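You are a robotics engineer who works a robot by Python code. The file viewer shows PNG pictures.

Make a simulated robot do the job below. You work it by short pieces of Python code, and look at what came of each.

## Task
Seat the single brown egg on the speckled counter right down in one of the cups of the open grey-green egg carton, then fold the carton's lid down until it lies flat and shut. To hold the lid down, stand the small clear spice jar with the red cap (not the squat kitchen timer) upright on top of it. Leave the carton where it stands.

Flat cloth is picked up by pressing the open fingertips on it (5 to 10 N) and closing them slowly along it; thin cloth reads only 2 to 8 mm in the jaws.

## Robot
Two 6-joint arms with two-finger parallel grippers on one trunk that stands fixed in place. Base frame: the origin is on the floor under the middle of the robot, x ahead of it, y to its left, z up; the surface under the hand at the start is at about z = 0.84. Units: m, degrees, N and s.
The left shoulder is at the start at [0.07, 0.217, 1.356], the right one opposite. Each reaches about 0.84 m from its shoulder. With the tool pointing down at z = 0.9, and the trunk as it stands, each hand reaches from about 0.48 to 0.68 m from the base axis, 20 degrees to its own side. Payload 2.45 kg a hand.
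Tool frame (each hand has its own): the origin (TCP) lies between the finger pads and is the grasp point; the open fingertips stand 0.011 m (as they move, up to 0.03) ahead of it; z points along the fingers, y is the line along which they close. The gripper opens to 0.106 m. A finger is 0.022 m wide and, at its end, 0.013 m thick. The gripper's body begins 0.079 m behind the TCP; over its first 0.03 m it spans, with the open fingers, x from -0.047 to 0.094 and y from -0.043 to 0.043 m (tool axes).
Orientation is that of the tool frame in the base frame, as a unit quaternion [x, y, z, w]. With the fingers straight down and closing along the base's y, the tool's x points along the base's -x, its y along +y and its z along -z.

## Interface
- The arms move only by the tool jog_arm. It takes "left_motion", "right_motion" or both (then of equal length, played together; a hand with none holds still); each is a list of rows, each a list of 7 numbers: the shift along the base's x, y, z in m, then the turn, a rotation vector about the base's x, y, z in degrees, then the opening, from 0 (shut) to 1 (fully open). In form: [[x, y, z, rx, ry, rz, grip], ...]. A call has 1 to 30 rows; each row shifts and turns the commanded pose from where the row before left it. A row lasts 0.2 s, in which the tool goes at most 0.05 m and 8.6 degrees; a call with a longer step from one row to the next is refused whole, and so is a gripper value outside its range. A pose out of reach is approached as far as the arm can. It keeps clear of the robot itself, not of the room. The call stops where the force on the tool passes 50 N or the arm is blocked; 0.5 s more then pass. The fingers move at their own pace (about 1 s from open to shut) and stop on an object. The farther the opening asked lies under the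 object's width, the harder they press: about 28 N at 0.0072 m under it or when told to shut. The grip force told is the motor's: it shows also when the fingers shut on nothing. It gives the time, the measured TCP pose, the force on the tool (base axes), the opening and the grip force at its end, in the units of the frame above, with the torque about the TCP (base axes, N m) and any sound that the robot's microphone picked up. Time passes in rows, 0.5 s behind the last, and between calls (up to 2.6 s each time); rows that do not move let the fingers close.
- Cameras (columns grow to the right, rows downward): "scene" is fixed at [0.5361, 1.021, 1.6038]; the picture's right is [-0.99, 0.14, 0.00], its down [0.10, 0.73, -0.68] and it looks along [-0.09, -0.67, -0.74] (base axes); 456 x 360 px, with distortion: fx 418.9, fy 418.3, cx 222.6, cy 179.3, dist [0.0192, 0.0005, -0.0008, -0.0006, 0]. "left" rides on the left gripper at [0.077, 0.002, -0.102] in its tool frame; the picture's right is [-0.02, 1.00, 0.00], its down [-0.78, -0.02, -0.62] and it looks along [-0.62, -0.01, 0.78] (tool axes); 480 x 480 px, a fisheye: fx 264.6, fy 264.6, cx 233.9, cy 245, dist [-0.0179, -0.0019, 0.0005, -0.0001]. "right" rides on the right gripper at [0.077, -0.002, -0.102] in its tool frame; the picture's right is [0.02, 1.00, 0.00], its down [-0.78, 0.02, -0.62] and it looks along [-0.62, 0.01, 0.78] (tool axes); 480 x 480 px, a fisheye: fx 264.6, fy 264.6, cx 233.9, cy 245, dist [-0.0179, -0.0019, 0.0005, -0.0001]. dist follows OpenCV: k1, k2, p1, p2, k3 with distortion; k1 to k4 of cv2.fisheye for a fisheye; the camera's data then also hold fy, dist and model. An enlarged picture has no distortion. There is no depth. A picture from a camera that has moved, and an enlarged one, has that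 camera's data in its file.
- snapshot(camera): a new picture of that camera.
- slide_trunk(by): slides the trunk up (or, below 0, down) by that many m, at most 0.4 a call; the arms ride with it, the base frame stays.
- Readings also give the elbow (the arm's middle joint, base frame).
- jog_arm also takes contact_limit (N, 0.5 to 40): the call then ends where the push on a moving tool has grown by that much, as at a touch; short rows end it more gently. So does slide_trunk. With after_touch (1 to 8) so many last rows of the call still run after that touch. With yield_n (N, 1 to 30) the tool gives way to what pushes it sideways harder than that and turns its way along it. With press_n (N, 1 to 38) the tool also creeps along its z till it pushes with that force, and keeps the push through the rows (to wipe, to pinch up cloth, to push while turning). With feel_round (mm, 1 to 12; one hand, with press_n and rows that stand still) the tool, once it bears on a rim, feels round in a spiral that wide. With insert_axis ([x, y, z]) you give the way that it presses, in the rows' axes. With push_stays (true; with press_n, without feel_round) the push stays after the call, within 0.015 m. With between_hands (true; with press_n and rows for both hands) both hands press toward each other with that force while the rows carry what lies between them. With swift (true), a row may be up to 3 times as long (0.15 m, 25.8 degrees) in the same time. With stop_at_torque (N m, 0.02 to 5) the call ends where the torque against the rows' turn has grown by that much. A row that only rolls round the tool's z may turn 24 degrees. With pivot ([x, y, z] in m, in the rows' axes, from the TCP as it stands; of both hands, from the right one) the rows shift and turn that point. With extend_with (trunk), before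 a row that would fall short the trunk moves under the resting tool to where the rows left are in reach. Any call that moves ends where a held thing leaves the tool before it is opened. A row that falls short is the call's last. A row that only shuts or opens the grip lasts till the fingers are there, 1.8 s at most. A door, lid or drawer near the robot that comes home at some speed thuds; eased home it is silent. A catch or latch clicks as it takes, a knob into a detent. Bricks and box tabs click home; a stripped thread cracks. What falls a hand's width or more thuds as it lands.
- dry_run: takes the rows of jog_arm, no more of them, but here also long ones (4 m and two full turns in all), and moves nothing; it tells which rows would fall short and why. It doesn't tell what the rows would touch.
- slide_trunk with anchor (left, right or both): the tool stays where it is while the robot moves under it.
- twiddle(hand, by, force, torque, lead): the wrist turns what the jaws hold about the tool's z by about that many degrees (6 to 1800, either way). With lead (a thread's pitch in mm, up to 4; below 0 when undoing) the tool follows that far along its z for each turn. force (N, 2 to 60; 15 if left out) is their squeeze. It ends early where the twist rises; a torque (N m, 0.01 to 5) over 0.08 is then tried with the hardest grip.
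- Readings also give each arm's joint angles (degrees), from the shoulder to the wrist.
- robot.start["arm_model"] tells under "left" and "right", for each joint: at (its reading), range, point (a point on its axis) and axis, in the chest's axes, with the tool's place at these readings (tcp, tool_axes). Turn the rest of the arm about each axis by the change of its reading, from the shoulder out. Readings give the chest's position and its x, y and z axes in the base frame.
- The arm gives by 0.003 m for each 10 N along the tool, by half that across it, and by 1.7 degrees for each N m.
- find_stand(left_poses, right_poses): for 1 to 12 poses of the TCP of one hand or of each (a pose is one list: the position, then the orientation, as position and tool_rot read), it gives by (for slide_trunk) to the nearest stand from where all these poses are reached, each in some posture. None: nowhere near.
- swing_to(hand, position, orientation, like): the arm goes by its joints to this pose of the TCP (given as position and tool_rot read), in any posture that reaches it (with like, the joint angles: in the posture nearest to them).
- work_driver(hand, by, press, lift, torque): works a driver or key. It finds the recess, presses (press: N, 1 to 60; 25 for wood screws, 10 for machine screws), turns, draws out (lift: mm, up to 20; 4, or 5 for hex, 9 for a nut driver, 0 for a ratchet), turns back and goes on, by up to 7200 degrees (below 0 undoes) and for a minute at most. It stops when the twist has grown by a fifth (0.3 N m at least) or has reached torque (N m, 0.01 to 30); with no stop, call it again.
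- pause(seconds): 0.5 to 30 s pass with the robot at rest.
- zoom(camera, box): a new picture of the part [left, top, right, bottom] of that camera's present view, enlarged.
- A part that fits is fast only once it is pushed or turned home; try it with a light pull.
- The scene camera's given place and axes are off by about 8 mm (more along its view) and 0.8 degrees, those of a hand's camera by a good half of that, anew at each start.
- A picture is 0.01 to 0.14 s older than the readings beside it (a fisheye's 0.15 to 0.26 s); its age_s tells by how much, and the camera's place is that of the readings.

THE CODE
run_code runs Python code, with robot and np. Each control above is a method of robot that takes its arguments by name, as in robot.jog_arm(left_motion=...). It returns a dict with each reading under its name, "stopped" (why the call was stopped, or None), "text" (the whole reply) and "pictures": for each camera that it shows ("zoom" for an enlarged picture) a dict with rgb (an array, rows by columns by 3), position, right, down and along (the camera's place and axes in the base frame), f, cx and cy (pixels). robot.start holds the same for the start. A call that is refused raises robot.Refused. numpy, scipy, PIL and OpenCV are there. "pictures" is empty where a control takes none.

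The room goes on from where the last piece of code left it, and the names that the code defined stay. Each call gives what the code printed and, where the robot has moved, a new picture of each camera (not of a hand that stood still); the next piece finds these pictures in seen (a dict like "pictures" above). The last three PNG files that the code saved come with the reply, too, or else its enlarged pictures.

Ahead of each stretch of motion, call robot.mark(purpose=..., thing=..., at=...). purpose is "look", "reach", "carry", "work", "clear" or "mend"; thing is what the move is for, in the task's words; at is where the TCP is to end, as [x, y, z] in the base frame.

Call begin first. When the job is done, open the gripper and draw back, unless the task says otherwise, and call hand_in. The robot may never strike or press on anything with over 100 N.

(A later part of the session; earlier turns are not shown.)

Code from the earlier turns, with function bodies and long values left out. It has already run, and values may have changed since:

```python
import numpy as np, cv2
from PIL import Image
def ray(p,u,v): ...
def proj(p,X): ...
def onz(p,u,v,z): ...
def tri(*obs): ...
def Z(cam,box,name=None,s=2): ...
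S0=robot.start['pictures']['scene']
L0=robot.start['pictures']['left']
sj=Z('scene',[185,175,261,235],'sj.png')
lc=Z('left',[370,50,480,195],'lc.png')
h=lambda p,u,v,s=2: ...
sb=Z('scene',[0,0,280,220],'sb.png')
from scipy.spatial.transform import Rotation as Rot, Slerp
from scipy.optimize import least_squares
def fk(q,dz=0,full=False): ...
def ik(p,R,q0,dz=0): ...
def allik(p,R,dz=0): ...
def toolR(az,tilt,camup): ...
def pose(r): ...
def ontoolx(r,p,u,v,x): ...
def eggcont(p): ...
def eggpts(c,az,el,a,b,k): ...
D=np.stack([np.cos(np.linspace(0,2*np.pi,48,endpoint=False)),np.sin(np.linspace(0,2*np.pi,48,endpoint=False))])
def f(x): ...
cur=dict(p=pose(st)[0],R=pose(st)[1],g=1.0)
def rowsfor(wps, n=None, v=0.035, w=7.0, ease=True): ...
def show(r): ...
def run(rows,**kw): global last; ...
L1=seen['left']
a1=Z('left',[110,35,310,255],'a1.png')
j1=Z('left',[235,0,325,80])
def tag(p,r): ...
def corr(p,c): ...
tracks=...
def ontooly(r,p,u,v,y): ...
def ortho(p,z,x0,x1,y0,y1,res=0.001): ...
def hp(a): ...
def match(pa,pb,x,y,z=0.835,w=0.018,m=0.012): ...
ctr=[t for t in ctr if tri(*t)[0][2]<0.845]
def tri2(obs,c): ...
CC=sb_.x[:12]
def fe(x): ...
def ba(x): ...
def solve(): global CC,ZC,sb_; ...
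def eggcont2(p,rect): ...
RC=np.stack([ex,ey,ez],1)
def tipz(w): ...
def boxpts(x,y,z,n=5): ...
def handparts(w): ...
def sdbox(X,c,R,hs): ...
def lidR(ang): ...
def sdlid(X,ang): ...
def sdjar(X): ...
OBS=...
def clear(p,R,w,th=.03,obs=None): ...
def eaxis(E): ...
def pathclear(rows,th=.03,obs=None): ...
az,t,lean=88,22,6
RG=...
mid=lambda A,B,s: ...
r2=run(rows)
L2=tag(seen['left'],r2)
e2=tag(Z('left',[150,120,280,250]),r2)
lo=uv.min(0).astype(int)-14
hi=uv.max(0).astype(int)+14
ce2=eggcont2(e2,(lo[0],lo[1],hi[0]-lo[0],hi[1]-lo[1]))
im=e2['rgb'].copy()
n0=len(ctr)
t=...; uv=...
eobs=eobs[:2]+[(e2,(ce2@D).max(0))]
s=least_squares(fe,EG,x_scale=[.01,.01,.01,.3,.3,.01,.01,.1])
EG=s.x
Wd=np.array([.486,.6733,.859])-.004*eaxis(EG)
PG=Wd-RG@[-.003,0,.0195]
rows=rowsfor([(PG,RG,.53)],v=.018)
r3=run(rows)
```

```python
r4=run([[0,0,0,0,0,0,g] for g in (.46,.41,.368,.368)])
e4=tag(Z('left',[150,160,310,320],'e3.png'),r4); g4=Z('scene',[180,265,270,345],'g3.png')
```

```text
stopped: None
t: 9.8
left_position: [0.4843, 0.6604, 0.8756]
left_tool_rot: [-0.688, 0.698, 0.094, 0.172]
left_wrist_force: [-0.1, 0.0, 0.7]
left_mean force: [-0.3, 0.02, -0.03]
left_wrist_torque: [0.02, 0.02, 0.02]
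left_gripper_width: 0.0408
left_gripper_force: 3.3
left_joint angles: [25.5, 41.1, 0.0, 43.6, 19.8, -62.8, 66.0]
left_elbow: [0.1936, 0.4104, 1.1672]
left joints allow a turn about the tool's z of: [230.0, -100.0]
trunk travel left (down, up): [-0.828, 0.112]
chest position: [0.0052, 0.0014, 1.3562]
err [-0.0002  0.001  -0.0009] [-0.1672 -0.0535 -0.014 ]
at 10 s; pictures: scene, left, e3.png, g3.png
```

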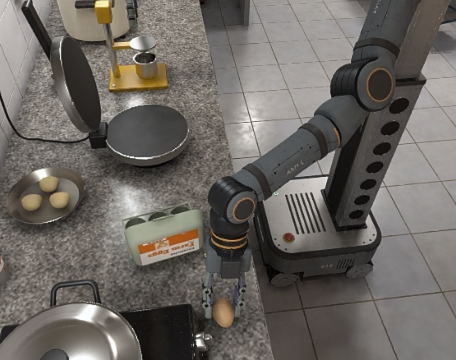

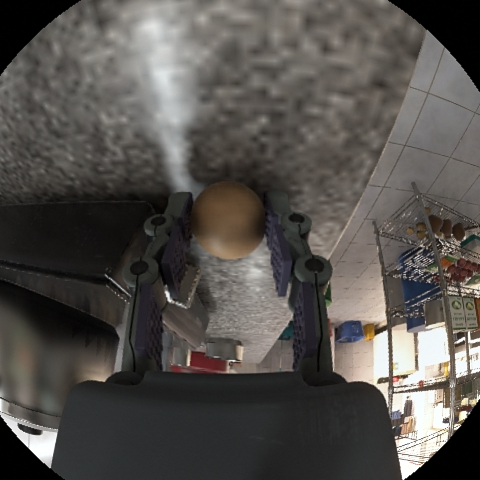

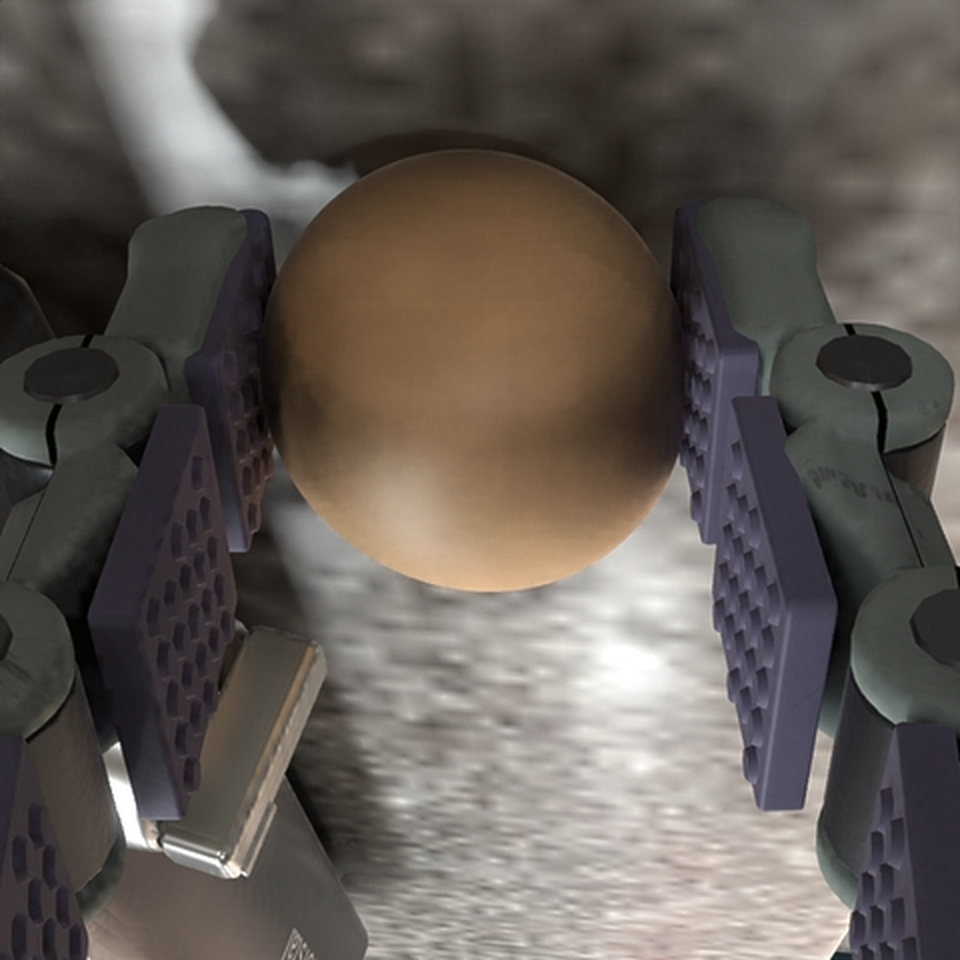

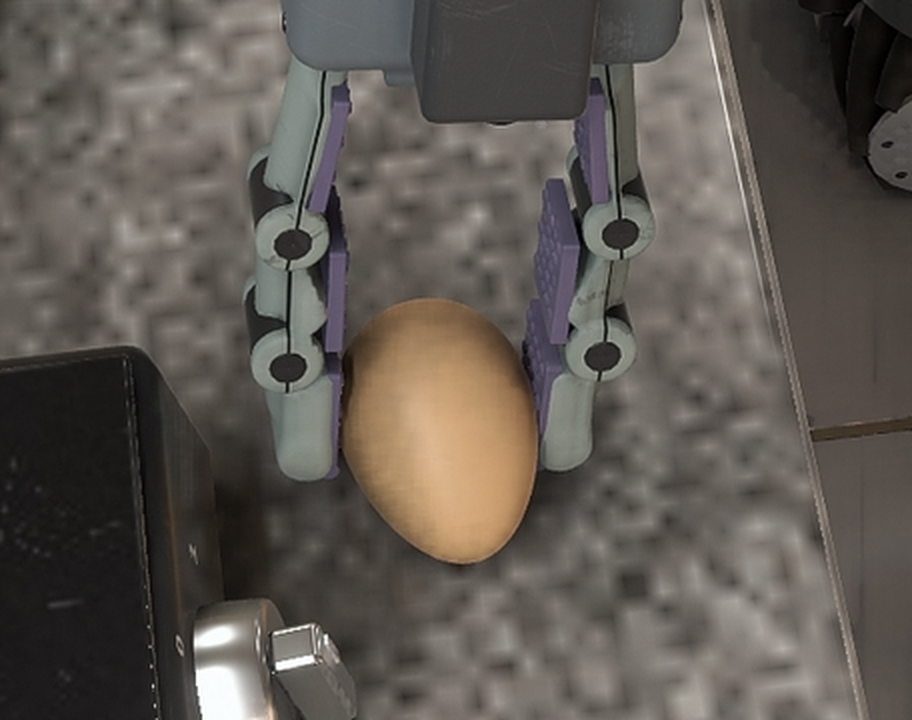

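```python
rim_a=[(455,251),(415,268),(390,305),(386,345),(398,390),(430,427),(470,443),(510,435),(540,400),(549,360),(540,315),(505,270)]
rim_l=[(366,561),(386,570),(391,605),(372,655),(335,683),(305,686),(284,668),(284,632),(305,592),(335,568)]
flo_a=[(419,315),(424,350),(445,380),(475,388),(503,375),(520,345)]
def fitc(obs,x0):
    def f(x): return np.concatenate([[np.linalg.norm(onz(*h(corr(p,CC),u,v,s),x[2])[:2]-x[:2])-x[3] for u,v in pts] for p,pts,s in obs])
    s=least_squares(f,x0,x_scale=.01); return s.x,np.abs(s.fun).max()
cup,e_=fitc([(a1,rim_a,2),(lc,rim_l,2)],[.55,.437,.87,.023]); print(cup,e_)
s=least_squares(lambda x:[np.linalg.norm(onz(*h(corr(a1,CC),u,v),x[0])[:2]-cup[:2])-x[1] for u,v in flo_a],[.85,.015],x_scale=.01); print('step',s.x)
P4,R4=pose(r4); cur['p'],cur['R']=P4,R4
# egg in the tool frame, from the close picture
uv=proj(corr(e4,CC),eggpts(EG[:3],*EG[3:])); print(uv.min(0)*2,uv.max(0)*2)
Wt=R4.T@(Wd-P4); et=R4.T@eaxis(EG); print(Wt,et)
# jar
cap_j=[(124,335),(135,265),(165,205),(205,168),(245,160),(290,180),(315,225),(321,275),(308,335),(275,390),(235,421),(195,428),(155,410),(131,372)]
cap_s=[(446,130),(380,144),(335,178),(317,228),(335,275),(385,311),(446,324),(510,311),(558,275),(576,228),(560,180),(512,144)]
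cap_l=[(742,3),(775,25),(775,90),(740,180),(680,265),(620,311),(580,316),(553,285),(555,220),(590,135),(650,60),(705,15)]
print('cap',fitc([(j1,cap_j,1),(sj,cap_s,2),(lc,cap_l,2)],[.457,.44,.925,.023]))
```

```text
[0.5508 0.439  0.8723 0.0238] 0.0025723188020793895
step [0.8541 0.0151]
[246.9139 127.1581] [681.9571 579.7919]
[-0.0024 -0.0003  0.0183] [-0.8508  0.2107  0.4814]
cap (array([0.4579, 0.4401, 0.9292, 0.0233]), np.float64(0.0015375196885606054))
at 10 s; pictures: none, as the robot has not moved
```

```python
Wt=np.array([-.0045,0,.019]); CUP=np.array([.5508,.4387,.872])
OBS['post']=lambda X:sdbox(X,np.array([.570,.4685,.87]),RC@Rot.from_euler('z',45,degrees=True).as_matrix(),np.array([.008,.008,.021]))
for az in (55,62,70):
    R=toolR(az,60,1); hh=np.array([np.cos(np.radians(az)),np.sin(np.radians(az)),0])
    for ln in (-4,4):
        R2=Rot.from_rotvec(ln*hh,degrees=True).as_matrix()@R
        p=CUP+[0,0,.012]-R2@Wt; print(az,ln,R2@et,clear(p,R2,.052,.025),allik(p,R2))
def orient(az,tilt,roll): return toolR(az,tilt,0)@Rot.from_euler('z',roll,degrees=True).as_matrix()
def unorient(R):
    z=R[:,2]; az=np.degrees(np.arctan2(z[1],z[0])); t=np.degrees(np.arccos(-z[2])); M=toolR(az,t,0).T@R
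    return az,t,np.degrees(np.arctan2(M[1,0],M[0,0]))
print(unorient(R4))
```

```text
55 -4 [ 0.2232 -0.1667 -0.9604] {'tip+/tray': 0.0032, 'tip+/post': 0.0235, 'knuck+/tray': 0.0146, 'tip-/jar': 0.0242, 'tip-/tray': -0.0013, 'tip-/post': 0.022, 'knuck-/jar': 0.0023, 'knuck-/tray': 0.0114, 'body/jar': 0.0177, 'body/roti': 0.0222, 'box/roti': 0.0103, 'wrist/roti': 0.0216} [[2.0, 10.0, 0.0, 83.0, -47.0, -55.0, -102.0], [2.0, 10.0, 0.0, 83.0, 133.0, 54.0, 78.0]]
55 4 [ 0.1115 -0.0884 -0.9898] {'tip+/tray': -0.0013, 'tip+/post': 0.0241, 'knuck+/tray': 0.0112, 'tip-/jar': 0.0245, 'tip-/tray': 0.0032, 'tip-/post': 0.0215, 'knuck-/jar': 0.0067, 'knuck-/tray': 0.0148, 'body/roti': 0.0158, 'box/roti': 0.0066, 'wrist/roti': 0.0166} [[5.0, 8.0, 0.0, 80.0, -50.0, -58.0, -108.0]]
62 -4 [ 0.2418 -0.1382 -0.9604] {'tip+/tray': 0.0032, 'tip+/post': 0.0203, 'knuck+/tray': 0.0145, 'tip-/jar': 0.0234, 'tip-/tray': -0.0011, 'knuck-/jar': 0.0083, 'knuck-/tray': 0.0116, 'body/roti': 0.0197, 'box/roti': 0.0052, 'wrist/roti': 0.0148} [[6.0, 7.0, 0.0, 79.0, -51.0, -60.0, -97.0]]
62 4 [ 0.1214 -0.0742 -0.9898] {'tip+/tray': -0.0013, 'tip+/post': 0.0208, 'knuck+/tray': 0.011, 'tip-/jar': 0.0238, 'tip-/tray': 0.0032, 'tip-/post': 0.0246, 'knuck-/jar': 0.0121, 'knuck-/tray': 0.0149, 'body/roti': 0.0135, 'box/roti': 0.0017, 'wrist/roti': 0.0135} [[9.0, 6.0, 0.0, 75.0, -54.0, -64.0, -104.0]]
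70 -4 [ 0.2587 -0.1032 -0.9604] {'tip+/tray': 0.0032, 'tip+/post': 0.0166, 'knuck+/tray': 0.0143, 'tip-/jar': 0.024, 'tip-/tray': -0.0009, 'knuck-/jar': 0.0137, 'knuck-/tray': 0.0116, 'body/roti': 0.0185, 'box/roti': 0.004, 'wrist/roti': 0.0135} [[11.0, 5.0, 0.0, 73.0, -55.0, -66.0, -92.0]]
70 4 [ 0.1305 -0.0566 -0.9898] {'tip+/tray': -0.0013, 'tip+/post': 0.017, 'knuck+/tray': 0.0107, 'tip-/jar': 0.0245, 'tip-/tray': 0.0032, 'knuck-/jar': 0.0166, 'knuck-/tray': 0.0149, 'body/roti': 0.0127, 'box/roti': 0.0017, 'wrist/roti': 0.0135} [[15.0, 4.0, 0.0, 68.0, -57.0, -70.0, -98.0]]
(np.float64(73.24373516693706), np.float64(22.619314333980263), np.float64(-15.929500253820779))
at 10 s; pictures: none, as the robot has not moved
```

```python
ro_s=[(483,340),(400,353),(352,400),(348,450),(390,497),(480,516),(570,492),(612,425),(580,367)]
ro_l=[(195,28),(135,48),(102,110),(120,168),(165,197),(230,192),(275,153),(284,105),(255,50)]
RO,e_=fitc([(sb,ro_s,2),(L0,ro_l,1)],[.6,.18,.9,.11]); print(RO,e_)
def sdroti(X):
    q=np.stack([np.linalg.norm(X[:,:2]-RO[:2],axis=1)-RO[3]-.005,X[:,2]-RO[2]],1); return np.linalg.norm(np.maximum(q,0),axis=1)+np.minimum(q.max(1),0)
OBS['roti']=sdroti; JAR=np.array([.4579,.4401])
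hh=np.array([np.cos(np.radians(66)),np.sin(np.radians(66)),0]); RP=Rot.from_rotvec(4*hh,degrees=True).as_matrix()@toolR(66,59,1); print(unorient(RP),RP@et)
def eggwp(e,R,g): return (np.array(e)-R@Wt,R,g)
G=.338
wps=[(P4+[-.006,-.008,.06],R4,G),eggwp([.474,.64,.975],orient(72,27,10),G),eggwp([.470,.58,1.015],orient(68,36,70),G),
     eggwp([.490,.50,1.015],orient(66,46,125),G),eggwp([.53,.452,.985],orient(66,55,170),G),eggwp(CUP+[0,0,.065],RP,G)]
rows=[[0,0,0,0,0,0,G]]+rowsfor(wps,v=.025,w=8.3); print(len(rows),max(np.linalg.norm(r[3:6]) for r in rows))
pathclear(rows)
p=cur['p'].copy(); R=cur['R'].copy(); q=np.array(r4['left_joint angles'])
for x in rows:
    p=p+x[:3]; R=Rot.from_rotvec(x[3:6],degrees=True).as_matrix()@R; q,e=ik(p,R,q); E_=(p+R@Wt)[None]
    print(q.round(0),round(e,3),sdlid(E_,97),sdjar(E_))
```

```text
[0.6165 0.1715 0.8997 0.1063] 0.007804344648011899
(np.float64(68.40008579034098), np.float64(59.08382508552899), np.float64(-175.33619799426796)) [ 0.1194 -0.0811 -0.9895]
31 8.2142553621027
0 [0.4843 0.6604 0.8756] {'tip+/counter': 0.0028, 'knuck+/counter': 0.0239, 'tip-/counter': 0.008, 'tip-/stove': 0.0179, 'tip-/knob': 0.029, 'knuck-/counter': 0.0297, 'knuck-/stove': 0.02, 'body/lid': 0.0236, 'cam/lid': 0.013, 'brk/lid': 0.019, 'wrist/lid': 0.0234}
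1 [0.4833 0.6591 0.8854] {'tip+/counter': 0.0126, 'tip-/counter': 0.018, 'tip-/stove': 0.0176, 'knuck-/stove': 0.0203, 'body/lid': 0.0261, 'cam/lid': 0.0135, 'brk/lid': 0.0193}
2 [0.4814 0.6565 0.9049] {'tip-/stove': 0.027, 'knuck-/stove': 0.0231, 'cam/lid': 0.0156, 'brk/lid': 0.0265}
3 [0.4789 0.6532 0.9293] {'cam/lid': 0.0252}
4 [0.4763 0.647  0.9477] {}
5 [0.4736 0.6398 0.9639] {}
6 [0.471  0.6326 0.9802] {}
7 [0.469  0.6253 0.992 ] {}
8 [0.4679 0.6178 0.997 ] {'knuck-/lid': 0.0289}
9 [0.4669 0.6103 1.0021] {'knuck-/lid': 0.0243}
10 [0.4659 0.6029 1.0072] {'tip-/lid': 0.029, 'knuck-/lid': 0.0247}
11 [0.4649 0.5954 1.0123] {'tip-/lid': 0.0262, 'knuck-/lid': 0.027}
12 [0.4639 0.5879 1.0173] {'tip-/lid': 0.022}
13 [0.4628 0.5805 1.0224] {'tip-/lid': 0.021}
14 [0.4618 0.573  1.0275] {'tip-/lid': 0.0251}
15 [0.4632 0.5631 1.0295] {'tip-/lid': 0.0278}
16 [0.4661 0.5517 1.0296] {'tip-/lid': 0.0289}
17 [0.469  0.5404 1.0297] {}
18 [0.472  0.529  1.0298] {}
19 [0.4749 0.5176 1.0299] {}
20 [0.4778 0.5062 1.0299] {}
21 [0.4807 0.4949 1.03  ] {}
22 [0.4866 0.485  1.0266] {}
23 [0.4941 0.476  1.0211] {}
24 [0.5017 0.467  1.0157] {}
25 [0.5092 0.458  1.0102] {}
26 [0.5168 0.449  1.0047] {}
27 [0.5245 0.4401 0.9984] {}
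28 [0.5343 0.4335 0.9767] {}
29 [0.5421 0.4282 0.9593] {'knuck-/jar': 0.0283}
30 [0.546  0.4256 0.9506] {'knuck-/jar': 0.0274}
[ 27.  40.   0.  41.  19. -62.  65.] 0.0 [0.1217] [0.2062]
[ 25.  41.   0.  45.  20. -64.  66.] 0.0 [0.1194] [0.2048]
[ 22.  44.   0.  51.  22. -68.  68.] 0.0 [0.1149] [0.202]
[ 19.  46.   0.  58.  25. -73.  70.] 0.0 [0.1093] [0.1985]
[ 16.  49.   0.  65.  26. -75.  67.] 0.0 [0.1017] [0.1924]
[ 13.  51.   0.  71.  28. -77.  62.] 0.0 [0.0933] [0.1862]
[ 10.  53.   0.  76.  29. -79.  58.] 0.0 [0.0849] [0.1816]
[  8.  55.   0.  80.  30. -80.  53.] 0.0 [0.0782] [0.1772]
[  6.  56.   0.  83.  29. -81.  47.] 0.0 [0.0718] [0.1715]
[  5.  56.   0.  86.  28. -82.  41.] 0.0 [0.0661] [0.1661]
[  3.  57.   0.  89.  27. -83.  35.] 0.0 [0.0611] [0.161]
[  2.  57.   0.  92.  26. -83.  29.] 0.0 [0.0571] [0.1561]
[  0.  58.   0.  94.  26. -84.  23.] 0.0 [0.0544] [0.1516]
[ -1.  59.   0.  97.  26. -84.  17.] 0.0 [0.0531] [0.1474]
[ -3.  61.   0. 100.  26. -84.  11.] 0.0 [0.0535] [0.1437]
[ -3.  59.   0. 101.  23. -86.   3.] 0.0 [0.0513] [0.137]
[ -1.  55.   0. 103.  18. -88.  -6.] 0.0 [0.0488] [0.1286]
[ -0.  51.   0. 104.  13. -90. -15.] 0.0 [0.0474] [0.1207]
[  0.  47.   0. 105.   8. -91. -24.] 0.0 [0.0459] [0.1135]
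[  1.  44.   0. 106.   3. -92. -33.] 0.0 [0.0444] [0.107]
[  1.  40.   0. 107.  -1. -92. -43.] 0.0 [0.0435] [0.1014]
[  1.  37.   0. 108.  -5. -92. -52.] 0.0 [0.0454] [0.0967]
[  2.  32.   0. 107. -11. -92. -62.] 0.0 [0.0456] [0.0911]
[  3.  27.   0. 106. -18. -90. -72.] 0.0 [0.0465] [0.0851]
[  4.  23.   0. 104. -23. -89. -81.] 0.0 [0.0506] [0.0801]
[  5.  19.   0. 102. -29. -86. -90.] 0.0 [0.0571] [0.0762]
[  6.  16.   0. 100. -33. -84. -98.] 0.0 [0.0652] [0.0736]
[   7.   12.    0.   98.  -37.  -81. -105.] 0.0 [0.074] [0.072]
[   8.    9.    0.   92.  -44.  -77. -108.] 0.0 [0.0791] [0.0644]
[  10.    7.    0.   86.  -48.  -75. -109.] 0.0 [0.0831] [0.0643]
[  11.    6.    0.   83.  -51.  -73. -110.] 0.0 [0.0851] [0.0664]
at 10 s; pictures: none, as the robot has not moved
```

```python
print(robot.dry_run(left_motion=rows[1:])['text'])
robot.mark(purpose='carry',thing='brown egg',at=(CUP+[0,0,.01]-RP@Wt).tolist())
r5=run(rows[:1])
if 5<r5['left_gripper_force']<22 and r5['left_gripper_width']>.038:
    r6=run(rows[1:])
    e6=tag(Z('left',[120,150,340,370],'e3.png'),r6); g6=Z('scene',[130,130,250,250],'g3.png')
```

```text
every row is in reach
stopped: None
t: 10.6
left_position: [0.4846, 0.6603, 0.8768]
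left_tool_rot: [-0.687, 0.699, 0.095, 0.175]
left_wrist_force: [-0.4, -0.2, -0.6]
left_mean force: [-0.11, -0.01, 0.06]
left_wrist_torque: [0.02, 0.01, 0.02]
left_gripper_width: 0.0408
left_gripper_force: 15.3
left_joint angles: [24.8, 41.1, 0.0, 44.5, 19.5, -62.9, 66.6]
left_elbow: [0.1938, 0.4138, 1.1627]
left joints allow a turn about the tool's z of: [230.0, -100.0]
trunk travel left (down, up): [-0.828, 0.112]
chest position: [0.0052, 0.0014, 1.3562]
err [ 0.0003 -0.0001  0.0012] [ 0.3256 -0.1307 -0.1715]
stopped: None
t: 17.8
left_position: [0.5448, 0.425, 0.9516]
left_tool_rot: [0.739, 0.462, 0.393, -0.293]
left_wrist_force: [0.9, 0.3, -0.9]
left_wrist_torque: [0.0, 0.0, -0.03]
left_gripper_width: 0.0408
left_gripper_force: 13.7
left_joint angles: [10.0, 5.6, 0.0, 84.5, -50.1, -73.8, -110.3]
left_elbow: [0.1488, 0.2477, 1.0683]
left joints allow a turn about the tool's z of: [60.0, -280.0]
trunk travel left (down, up): [-0.828, 0.112]
chest position: [0.0054, -0.0007, 1.3545]
err [-0.0012 -0.0006  0.001 ] [-0.3365  0.1599  0.303 ]
at 18 s; pictures: scene, left, e3.png, g3.png
```

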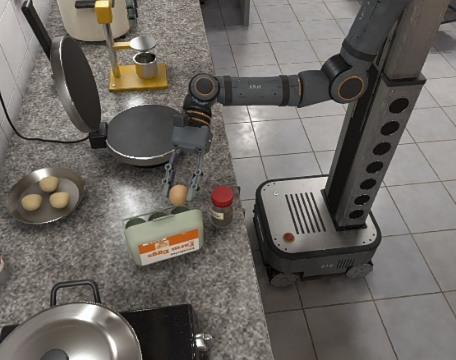

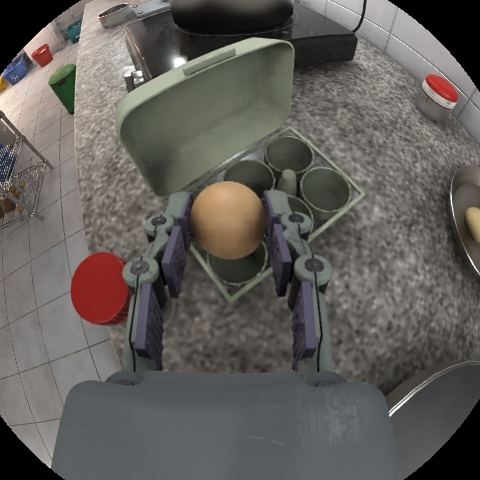

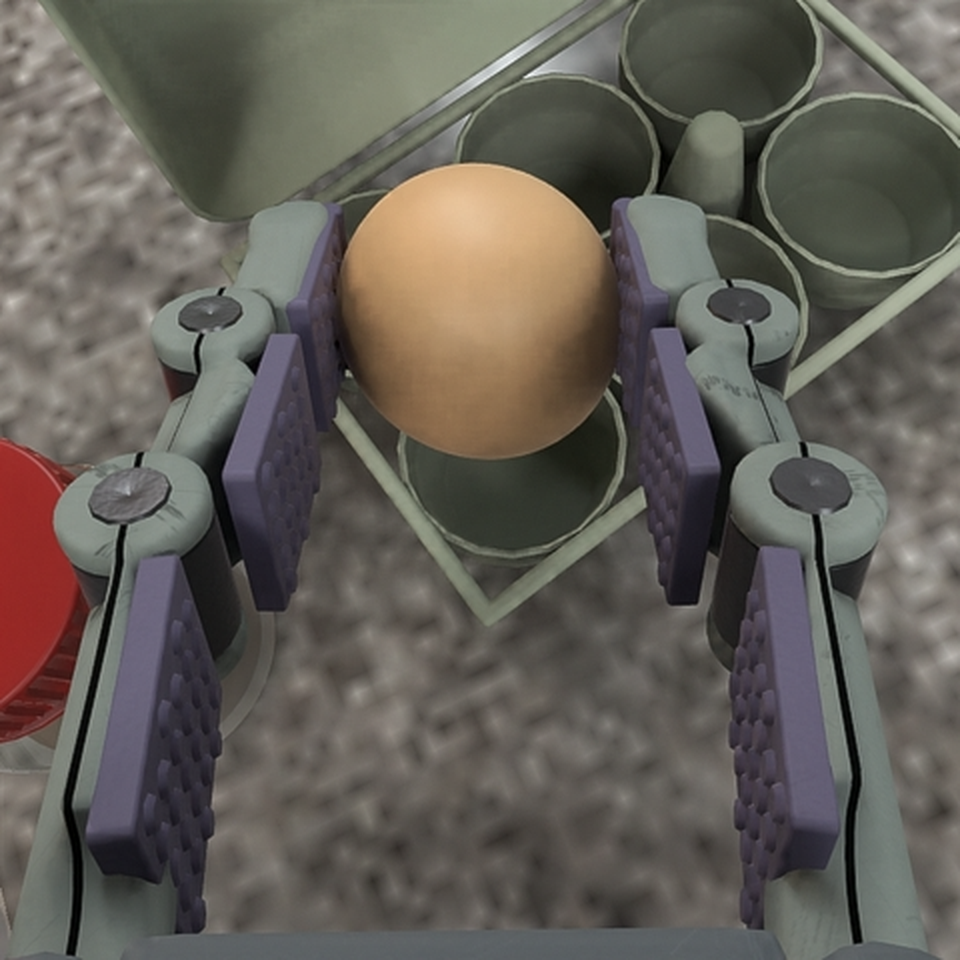

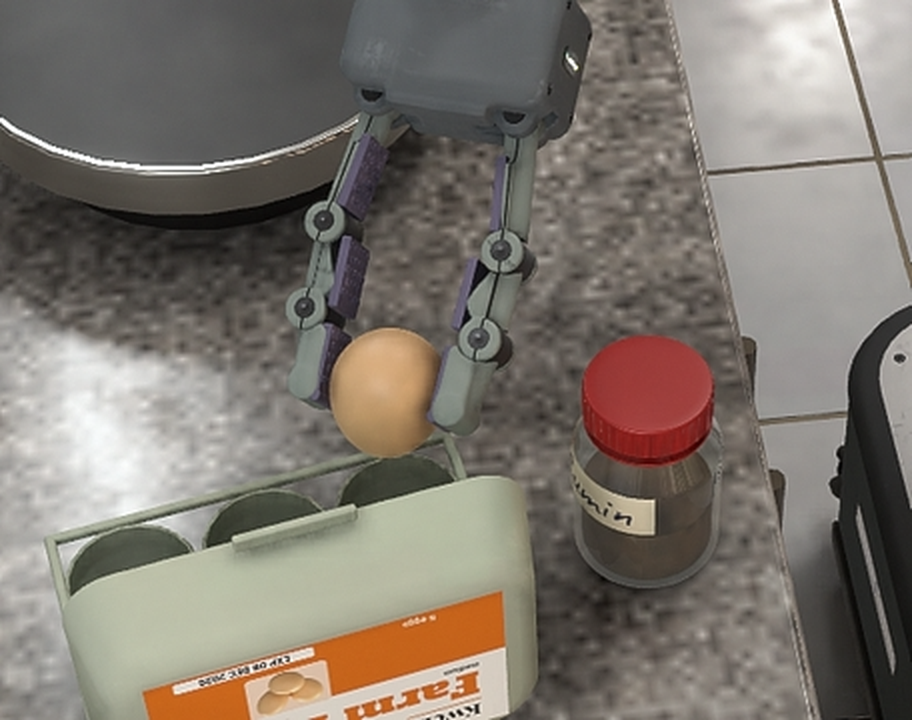

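```python
L6=tag(seen['left'],r6); P6,R6=pose(r6)
b6=tag(Z('left',[105,25,375,250],'b6.png'),r6)
tracks['fn'].append(h(e6,488,616))
rim6=[(402,445),(407,487),(438,530),(480,551),(530,554),(580,532),(612,497),(624,445),(610,395)]
for z in (.869,.872,.875):
    pts=np.array([onz(*h(corr(e6,CC),u,v),z)[:2] for u,v in rim6])
    s=least_squares(lambda x:np.linalg.norm(pts-x[:2],axis=1)-x[2],[.55,.44,.023]); print(z,s.x,'corner',onz(*h(corr(e6,CC),488,616),z))
print(tri2(tracks['fn'],CC)); print(tri2(tracks['fn'][1:],CC))
c6=eggcont2(e6,(168,78,144,156)); cs=eggcont(g6)
eobs=[(e6,(c6@D).max(0)),(g6,(cs@D).max(0))]
e0=R6@et; x0=np.r_[P6+R6@Wt+.004*e0,np.arctan2(e0[1],e0[0]),np.arcsin(e0[2]),.0277,.0207,.148]
s=least_squares(lambda x:fe(np.r_[x,x0[3:]]),x0[:3],x_scale=.01); print(x0[:3],s.x,np.abs(s.fun).max(),R6.T@(s.x-.004*e0-P6))
print('roti',[np.linalg.norm(onz(corr(L6,CC),*uv,RO[2])[:2]-RO[:2]) for uv in [(390,412),(420,380),(470,362)]])
```

```text
0.869 [0.5511 0.4409 0.024 ] corner [0.5313 0.4101 0.869 ]
0.872 [0.5508 0.44   0.0237] corner [0.5314 0.4096 0.872 ]
0.875 [0.5506 0.439  0.0233] corner [0.5315 0.4091 0.875 ]
(array([0.5309, 0.4082, 0.8728]), array([ 0.0012,  0.0002, -0.0002, -0.0003,  0.0007,  0.0004, -0.0004,
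        0.0004, -0.    , -0.0005, -0.0012, -0.0002]))
(array([0.5313, 0.4086, 0.8712]), array([ 0.0003,  0.0003,  0.0002, -0.0002,  0.0007,  0.    , -0.    ,
       -0.0011, -0.0002]))
[0.55   0.4377 0.9339] [0.5707 0.4865 0.8516] 59.3075081694104 [-0.0471  0.0052  0.107 ]
roti [np.float64(0.10948059928628814), np.float64(0.11432213572683754), np.float64(0.11036844114990803)]
at 18 s; pictures: b6.png
```

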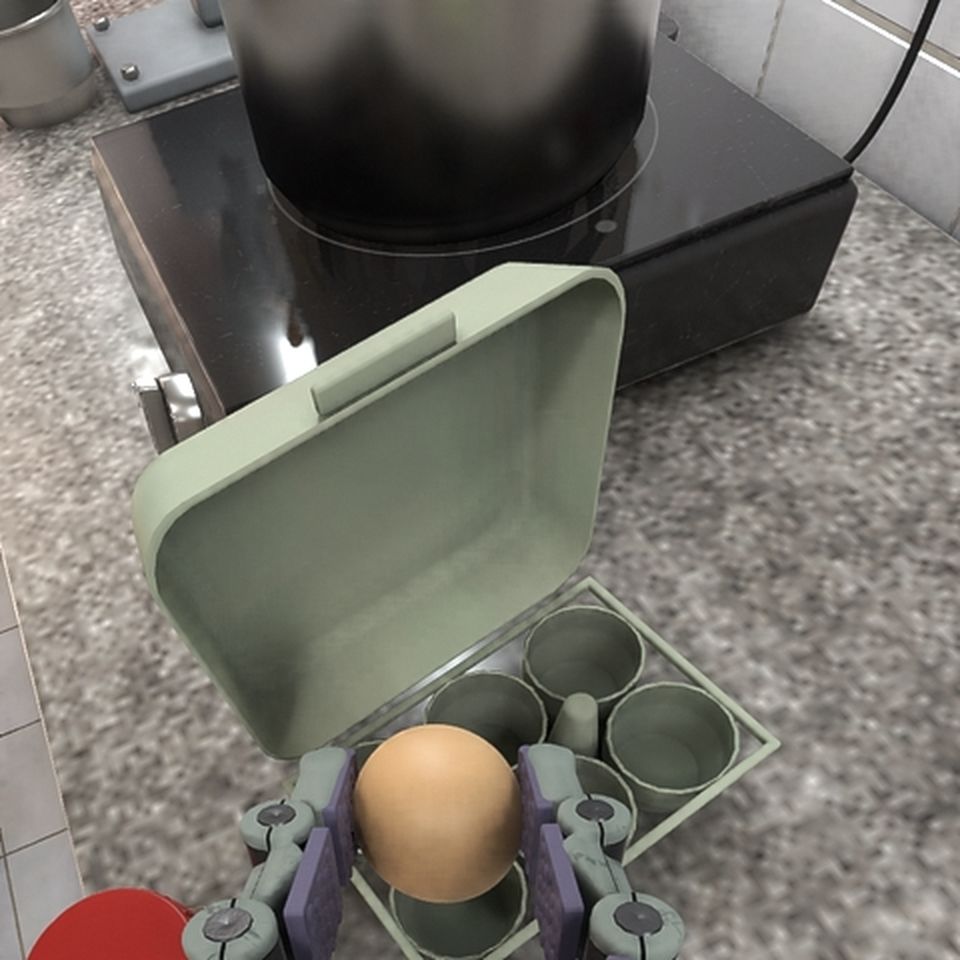

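```python
cs=eggcont2(g6,(162,160,63,72)); print(cs.min(0)*2,cs.max(0)*2,c6.min(0)*2,c6.max(0)*2)
eobs=[(e6,(c6@D).max(0)),(g6,(cs@D).max(0))]
s=least_squares(lambda x:fe(np.r_[x,x0[3:]]),x0[:3],x_scale=.01,loss='soft_l1',f_scale=.3); print(x0[:3],s.x,np.abs(s.fun).max(),R6.T@(s.x-.004*e0-P6))
eobs=eobs[:1]
s=least_squares(lambda x:fe(np.r_[x,x0[3:]]),x0[:3],x_scale=.01,loss='soft_l1',f_scale=.3); print(x0[:3],s.x,np.abs(s.fun).max(),R6.T@(s.x-.004*e0-P6))
print(proj(corr(g6,CC),[P6+R6@[-.011,.0204,.027],P6+R6@[-.011,-.0204,.027],P6+R6@[.011,-.0204,.027]])*2)
for dz in (.016,.012,.008): print(dz,clear(CUP+[0,0,dz]-RP@Wt,RP,.052,.02))
```

```text
[330. 328.] [438. 458.] [338. 164.] [618. 458.]
[0.55   0.4377 0.9339] [0.5511 0.4391 0.9341] 3.0578621596462354 [-0.0035  0.0004  0.0203]
[0.55   0.4377 0.9339] [0.5511 0.4391 0.934 ] 0.4819776375096826 [-0.0035  0.0005  0.0204]
[[336.4107 402.1873]
 [444.0259 421.9673]
 [427.0839 410.8031]]
0.016 {'tip+/tray': 0.0026, 'tip+/post': 0.0194, 'knuck+/tray': 0.0151, 'tip-/tray': 0.0071, 'knuck-/jar': 0.0136, 'knuck-/tray': 0.0191}
0.012 {'tip+/tray': -0.0014, 'tip+/post': 0.0188, 'knuck+/tray': 0.0112, 'tip-/tray': 0.0031, 'knuck-/jar': 0.0136, 'knuck-/tray': 0.0152}
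0.008 {'tip+/tray': -0.0054, 'tip+/post': 0.0188, 'knuck+/tray': 0.0073, 'tip-/tray': -0.0009, 'knuck-/jar': 0.0136, 'knuck-/tray': 0.0115}
at 18 s; pictures: none, as the robot has not moved
```

```python
Wt=np.array([-.0036,.0004,.0202]); CUP=np.array([.5508,.4397,.872])
cur['p'],cur['R']=P6,R6
rows=rowsfor([(CUP+[0,0,.024]-R6@Wt,R6,G)],v=.012)
r7=run(rows); P7,R7=pose(r7); print('egg',P7+R7@Wt)
e7=tag(Z('left',[120,150,340,370],'e3.png'),r7); g7=Z('scene',[140,170,230,245],'g3.png')
```

```text
stopped: None
t: 19.5
left_position: [0.5455, 0.4241, 0.9085]
left_tool_rot: [0.739, 0.461, 0.394, -0.292]
left_wrist_force: [0.0, 0.1, 0.3]
left_wrist_torque: [0.02, -0.04, -0.01]
left_gripper_width: 0.0408
left_gripper_force: 13.3
left_joint angles: [10.8, 5.0, 0.0, 76.2, -52.7, -69.2, -104.0]
left_elbow: [0.1542, 0.2392, 1.0678]
left joints allow a turn about the tool's z of: [60.0, -270.0]
trunk travel left (down, up): [-0.828, 0.112]
chest position: [0.0055, -0.0008, 1.3545]
err [ 0.0004 -0.0013 -0.0011] [ 0.0133 -0.1041 -0.1634]
egg [0.5512 0.4384 0.8949]
at 19 s; pictures: scene, left, e3.png, g3.png
```

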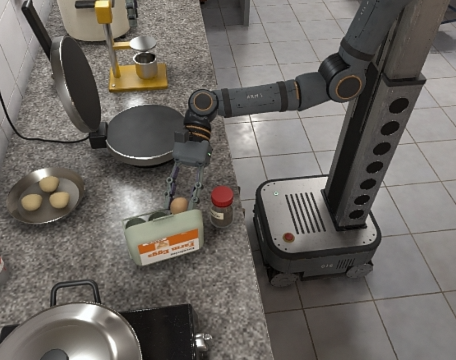

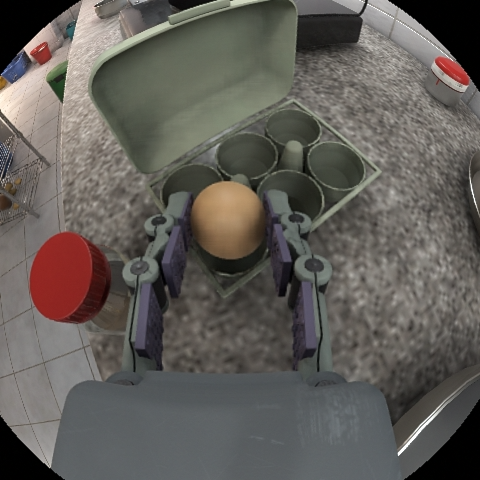

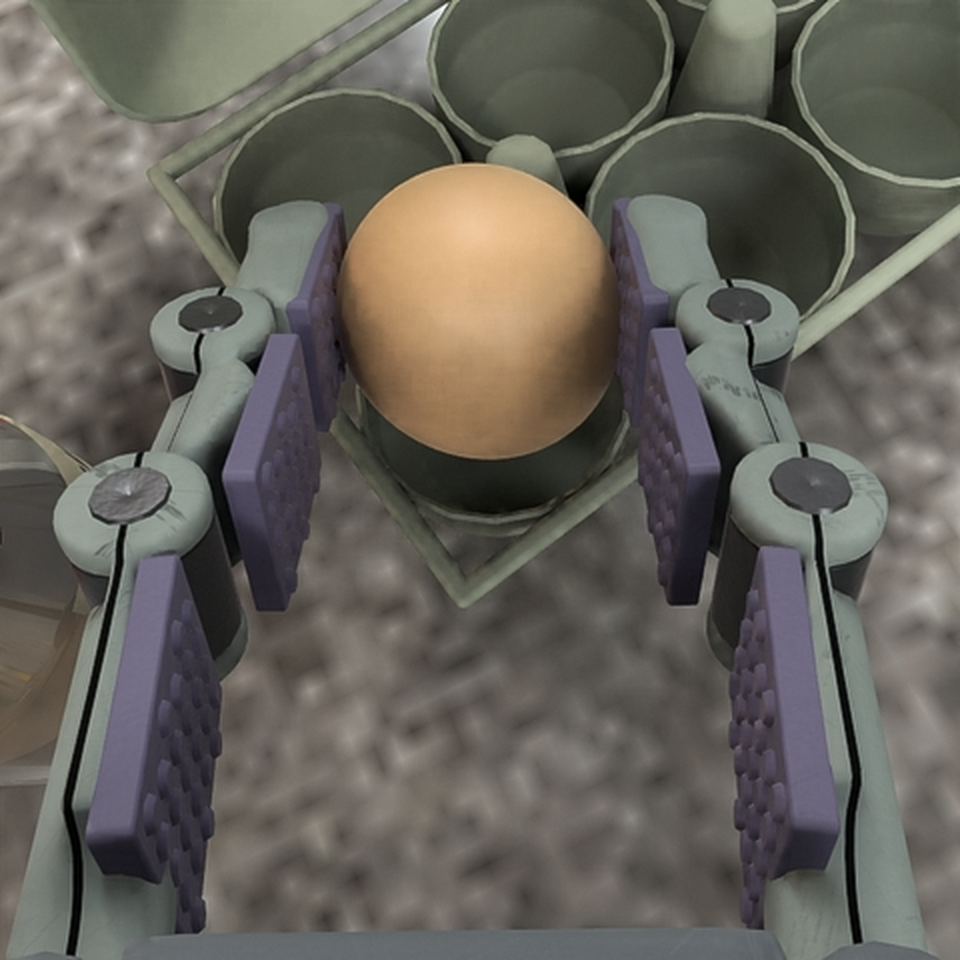

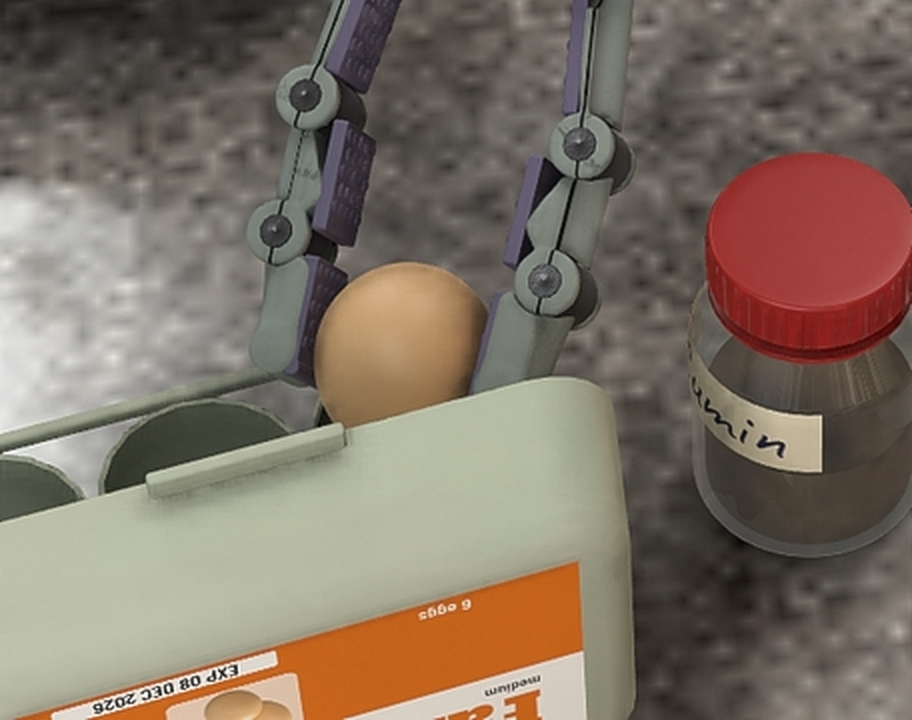

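```python
cur['p'],cur['R']=P7,R7
rows=[[0,.0002,-.002,*(-.6*hh),G]]*5+[[0,0,-.0013,0,0,0,G]]*8
r8=run(rows,contact_limit=2,pivot=(R7@Wt).tolist()); P8,R8=pose(r8); print('egg',P8+R8@Wt)
e8=tag(Z('left',[120,150,340,370],'e3.png'),r8); g8=Z('scene',[140,170,230,245],'g3.png')
```

```text
stopped: stopped in row 9 (left hand): the force on the tool changed by as much as was asked; the commanded pose now lies on the row's line, as far along as the tool got
t: 21.8
left_position: [0.5469, 0.4272, 0.8964]
left_tool_rot: [0.733, 0.473, 0.405, -0.275]
left_wrist_force: [0.1, 0.3, 1.0]
left_wrist_torque: [0.02, -0.04, 0.0]
left_gripper_width: 0.0408
left_gripper_force: 13.6
left_joint angles: [10.2, 5.5, 0.0, 74.8, -52.7, -66.4, -99.9]
left_elbow: [0.1523, 0.2462, 1.0696]
left joints allow a turn about the tool's z of: [70.0, -270.0]
trunk travel left (down, up): [-0.828, 0.112]
chest position: [0.0053, -0.001, 1.3544]
stopped in row 9 (left hand): the force on the tool changed by as much as was asked; the commanded pose now lies on the row's line, as far along as the tool got
err [0. 0. 0.] [0. 0. 0.]
egg [0.5532 0.4412 0.8828]
at 22 s; pictures: scene, left, e3.png, g3.png
```

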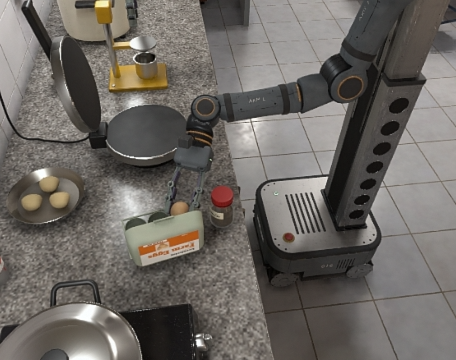

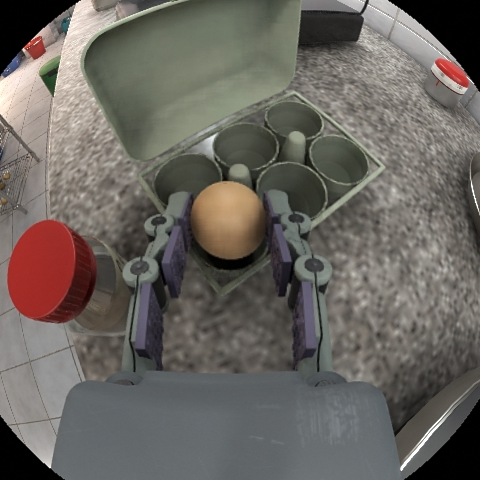

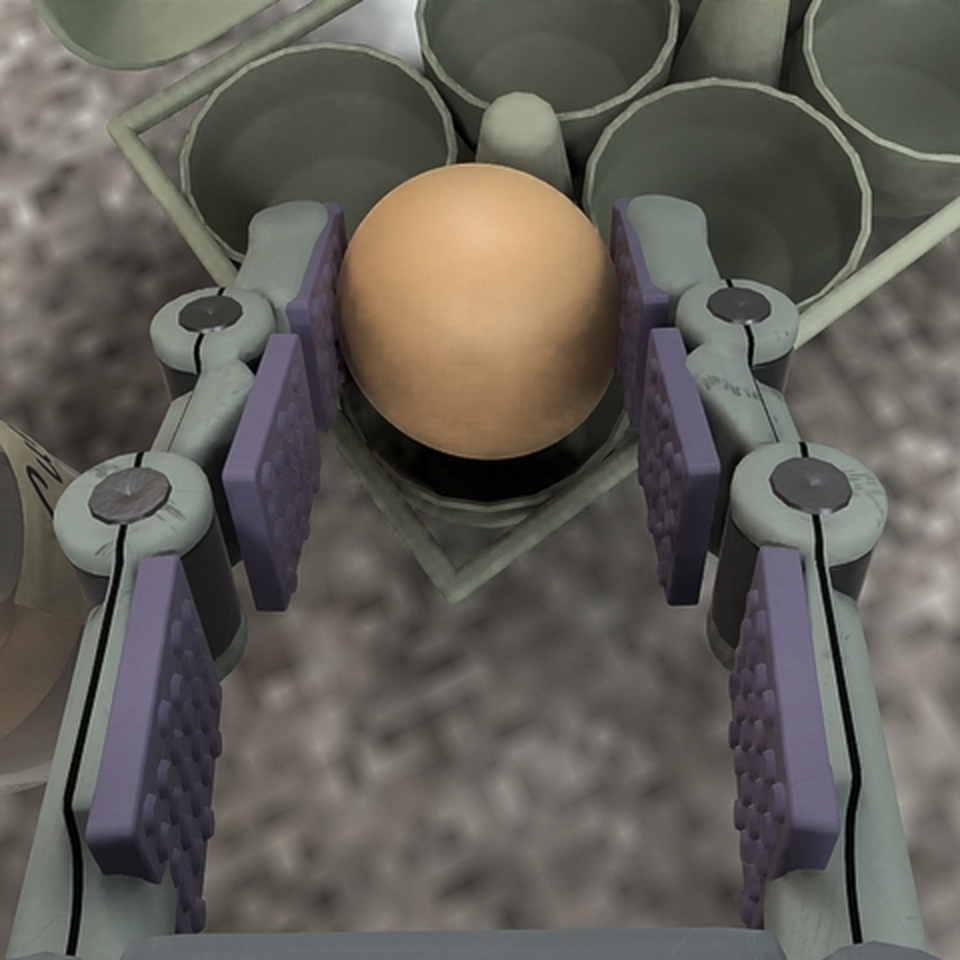

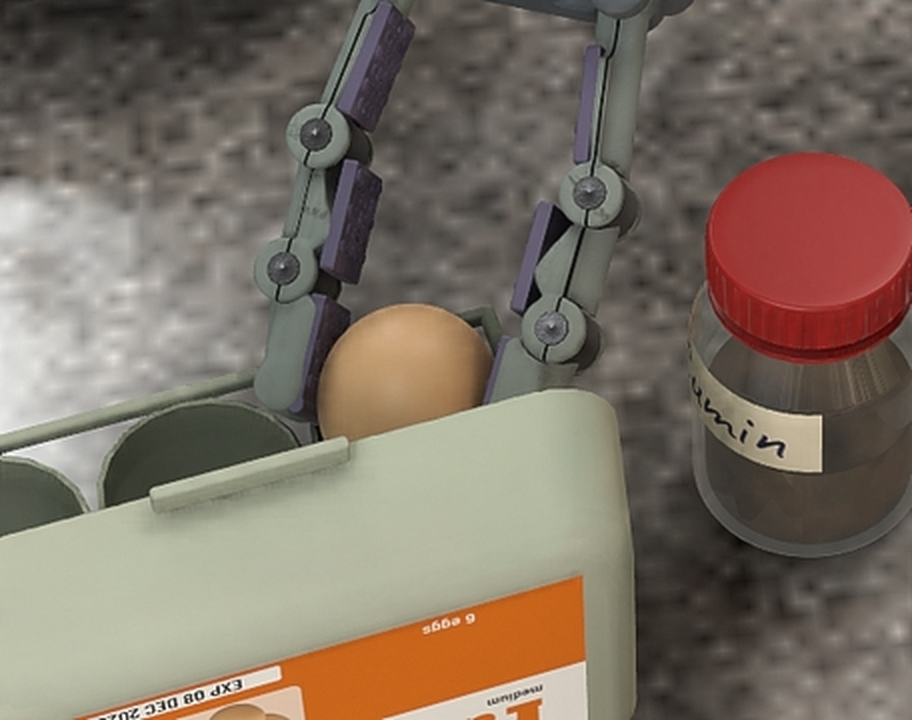

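```python
up=P8+[-.004,-.014,.06]
robot.mark(purpose='clear',thing='brown egg',at=up.tolist())
rows=[[0,0,0,0,0,0,g] for g in (.37,.40,.43,.48)]+[[-.0005,-.001,.005,0,0,0,.5],[-.001,-.004,.015,0,0,0,.5],[-.0015,-.005,.022,0,0,0,.5],[-.001,-.004,.018,0,0,0,.5]]
r9=run(rows); P9,R9=pose(r9); cur['p'],cur['R']=P9,R9
b9=tag(Z('left',[95,20,385,320],'b9.png'),r9); g9=Z('scene',[115,185,225,275],'g9.png')
```

```text
stopped: None
t: 24.6
left_position: [0.5424, 0.4137, 0.9572]
left_tool_rot: [0.733, 0.471, 0.405, -0.275]
left_wrist_force: [0.2, -0.5, 0.2]
left_wrist_torque: [0.0, 0.01, -0.01]
left_gripper_width: 0.0534
left_gripper_force: 0.0
left_joint angles: [8.2, 4.4, 0.0, 88.1, -50.4, -73.8, -109.4]
left_elbow: [0.1425, 0.2404, 1.0676]
left joints allow a turn about the tool's z of: [60.0, -280.0]
trunk travel left (down, up): [-0.828, 0.112]
chest position: [0.0053, -0.001, 1.3545]
err [-0.0005  0.0005  0.0008] [ 0.0928  0.063  -0.168 ]
at 25 s; pictures: scene, left, b9.png, g9.png
```

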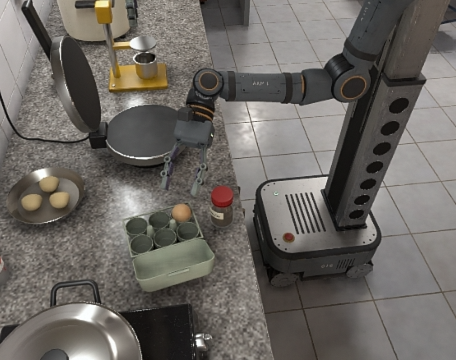

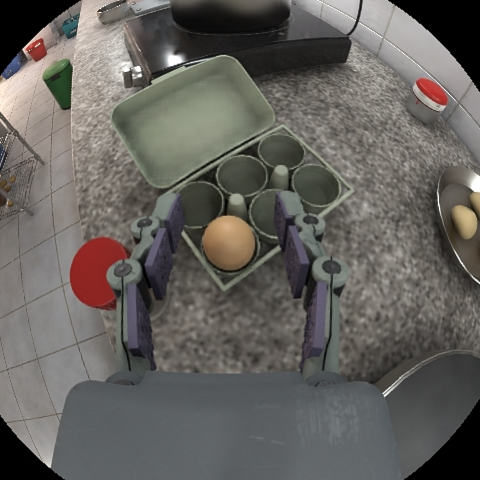

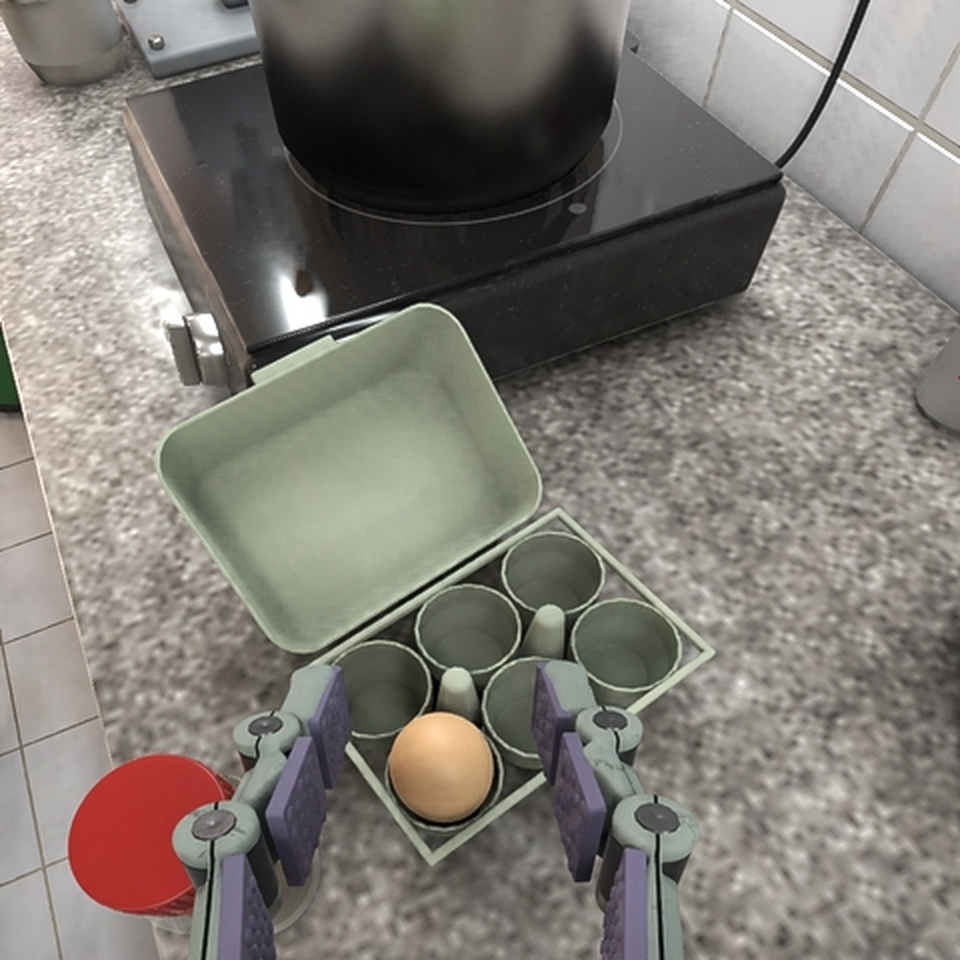

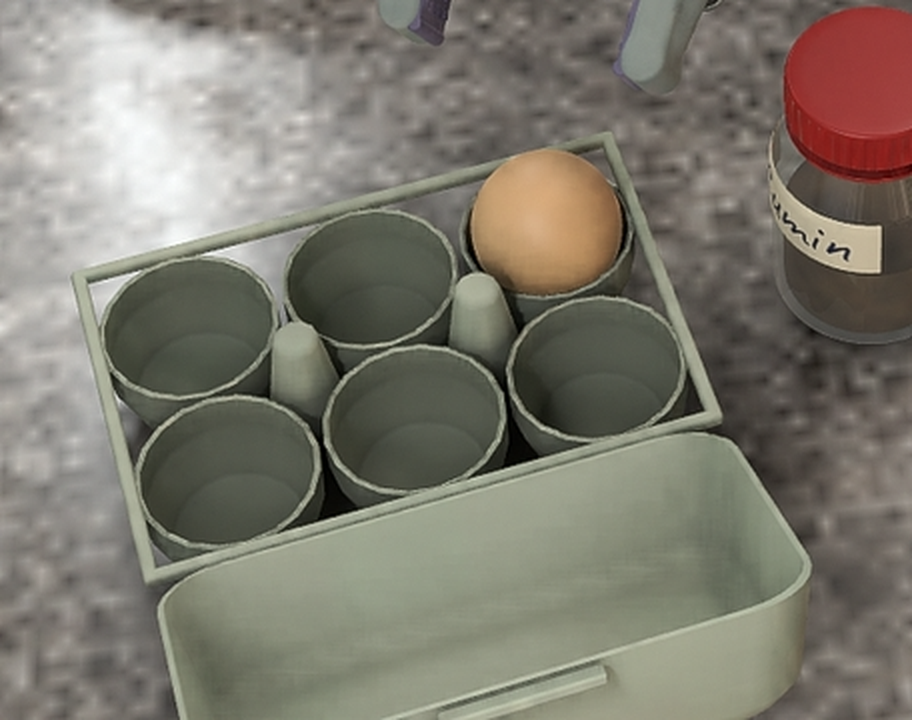

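```python
b10=tag(Z('left',[100,40,365,310],'b9.png'),r9); g10=Z('scene',[105,195,240,302],'g9.png')
print(robot.snapshot(camera='scene')['text'])
```

```text
taken
at 25 s; pictures: b9.png, g9.png
```

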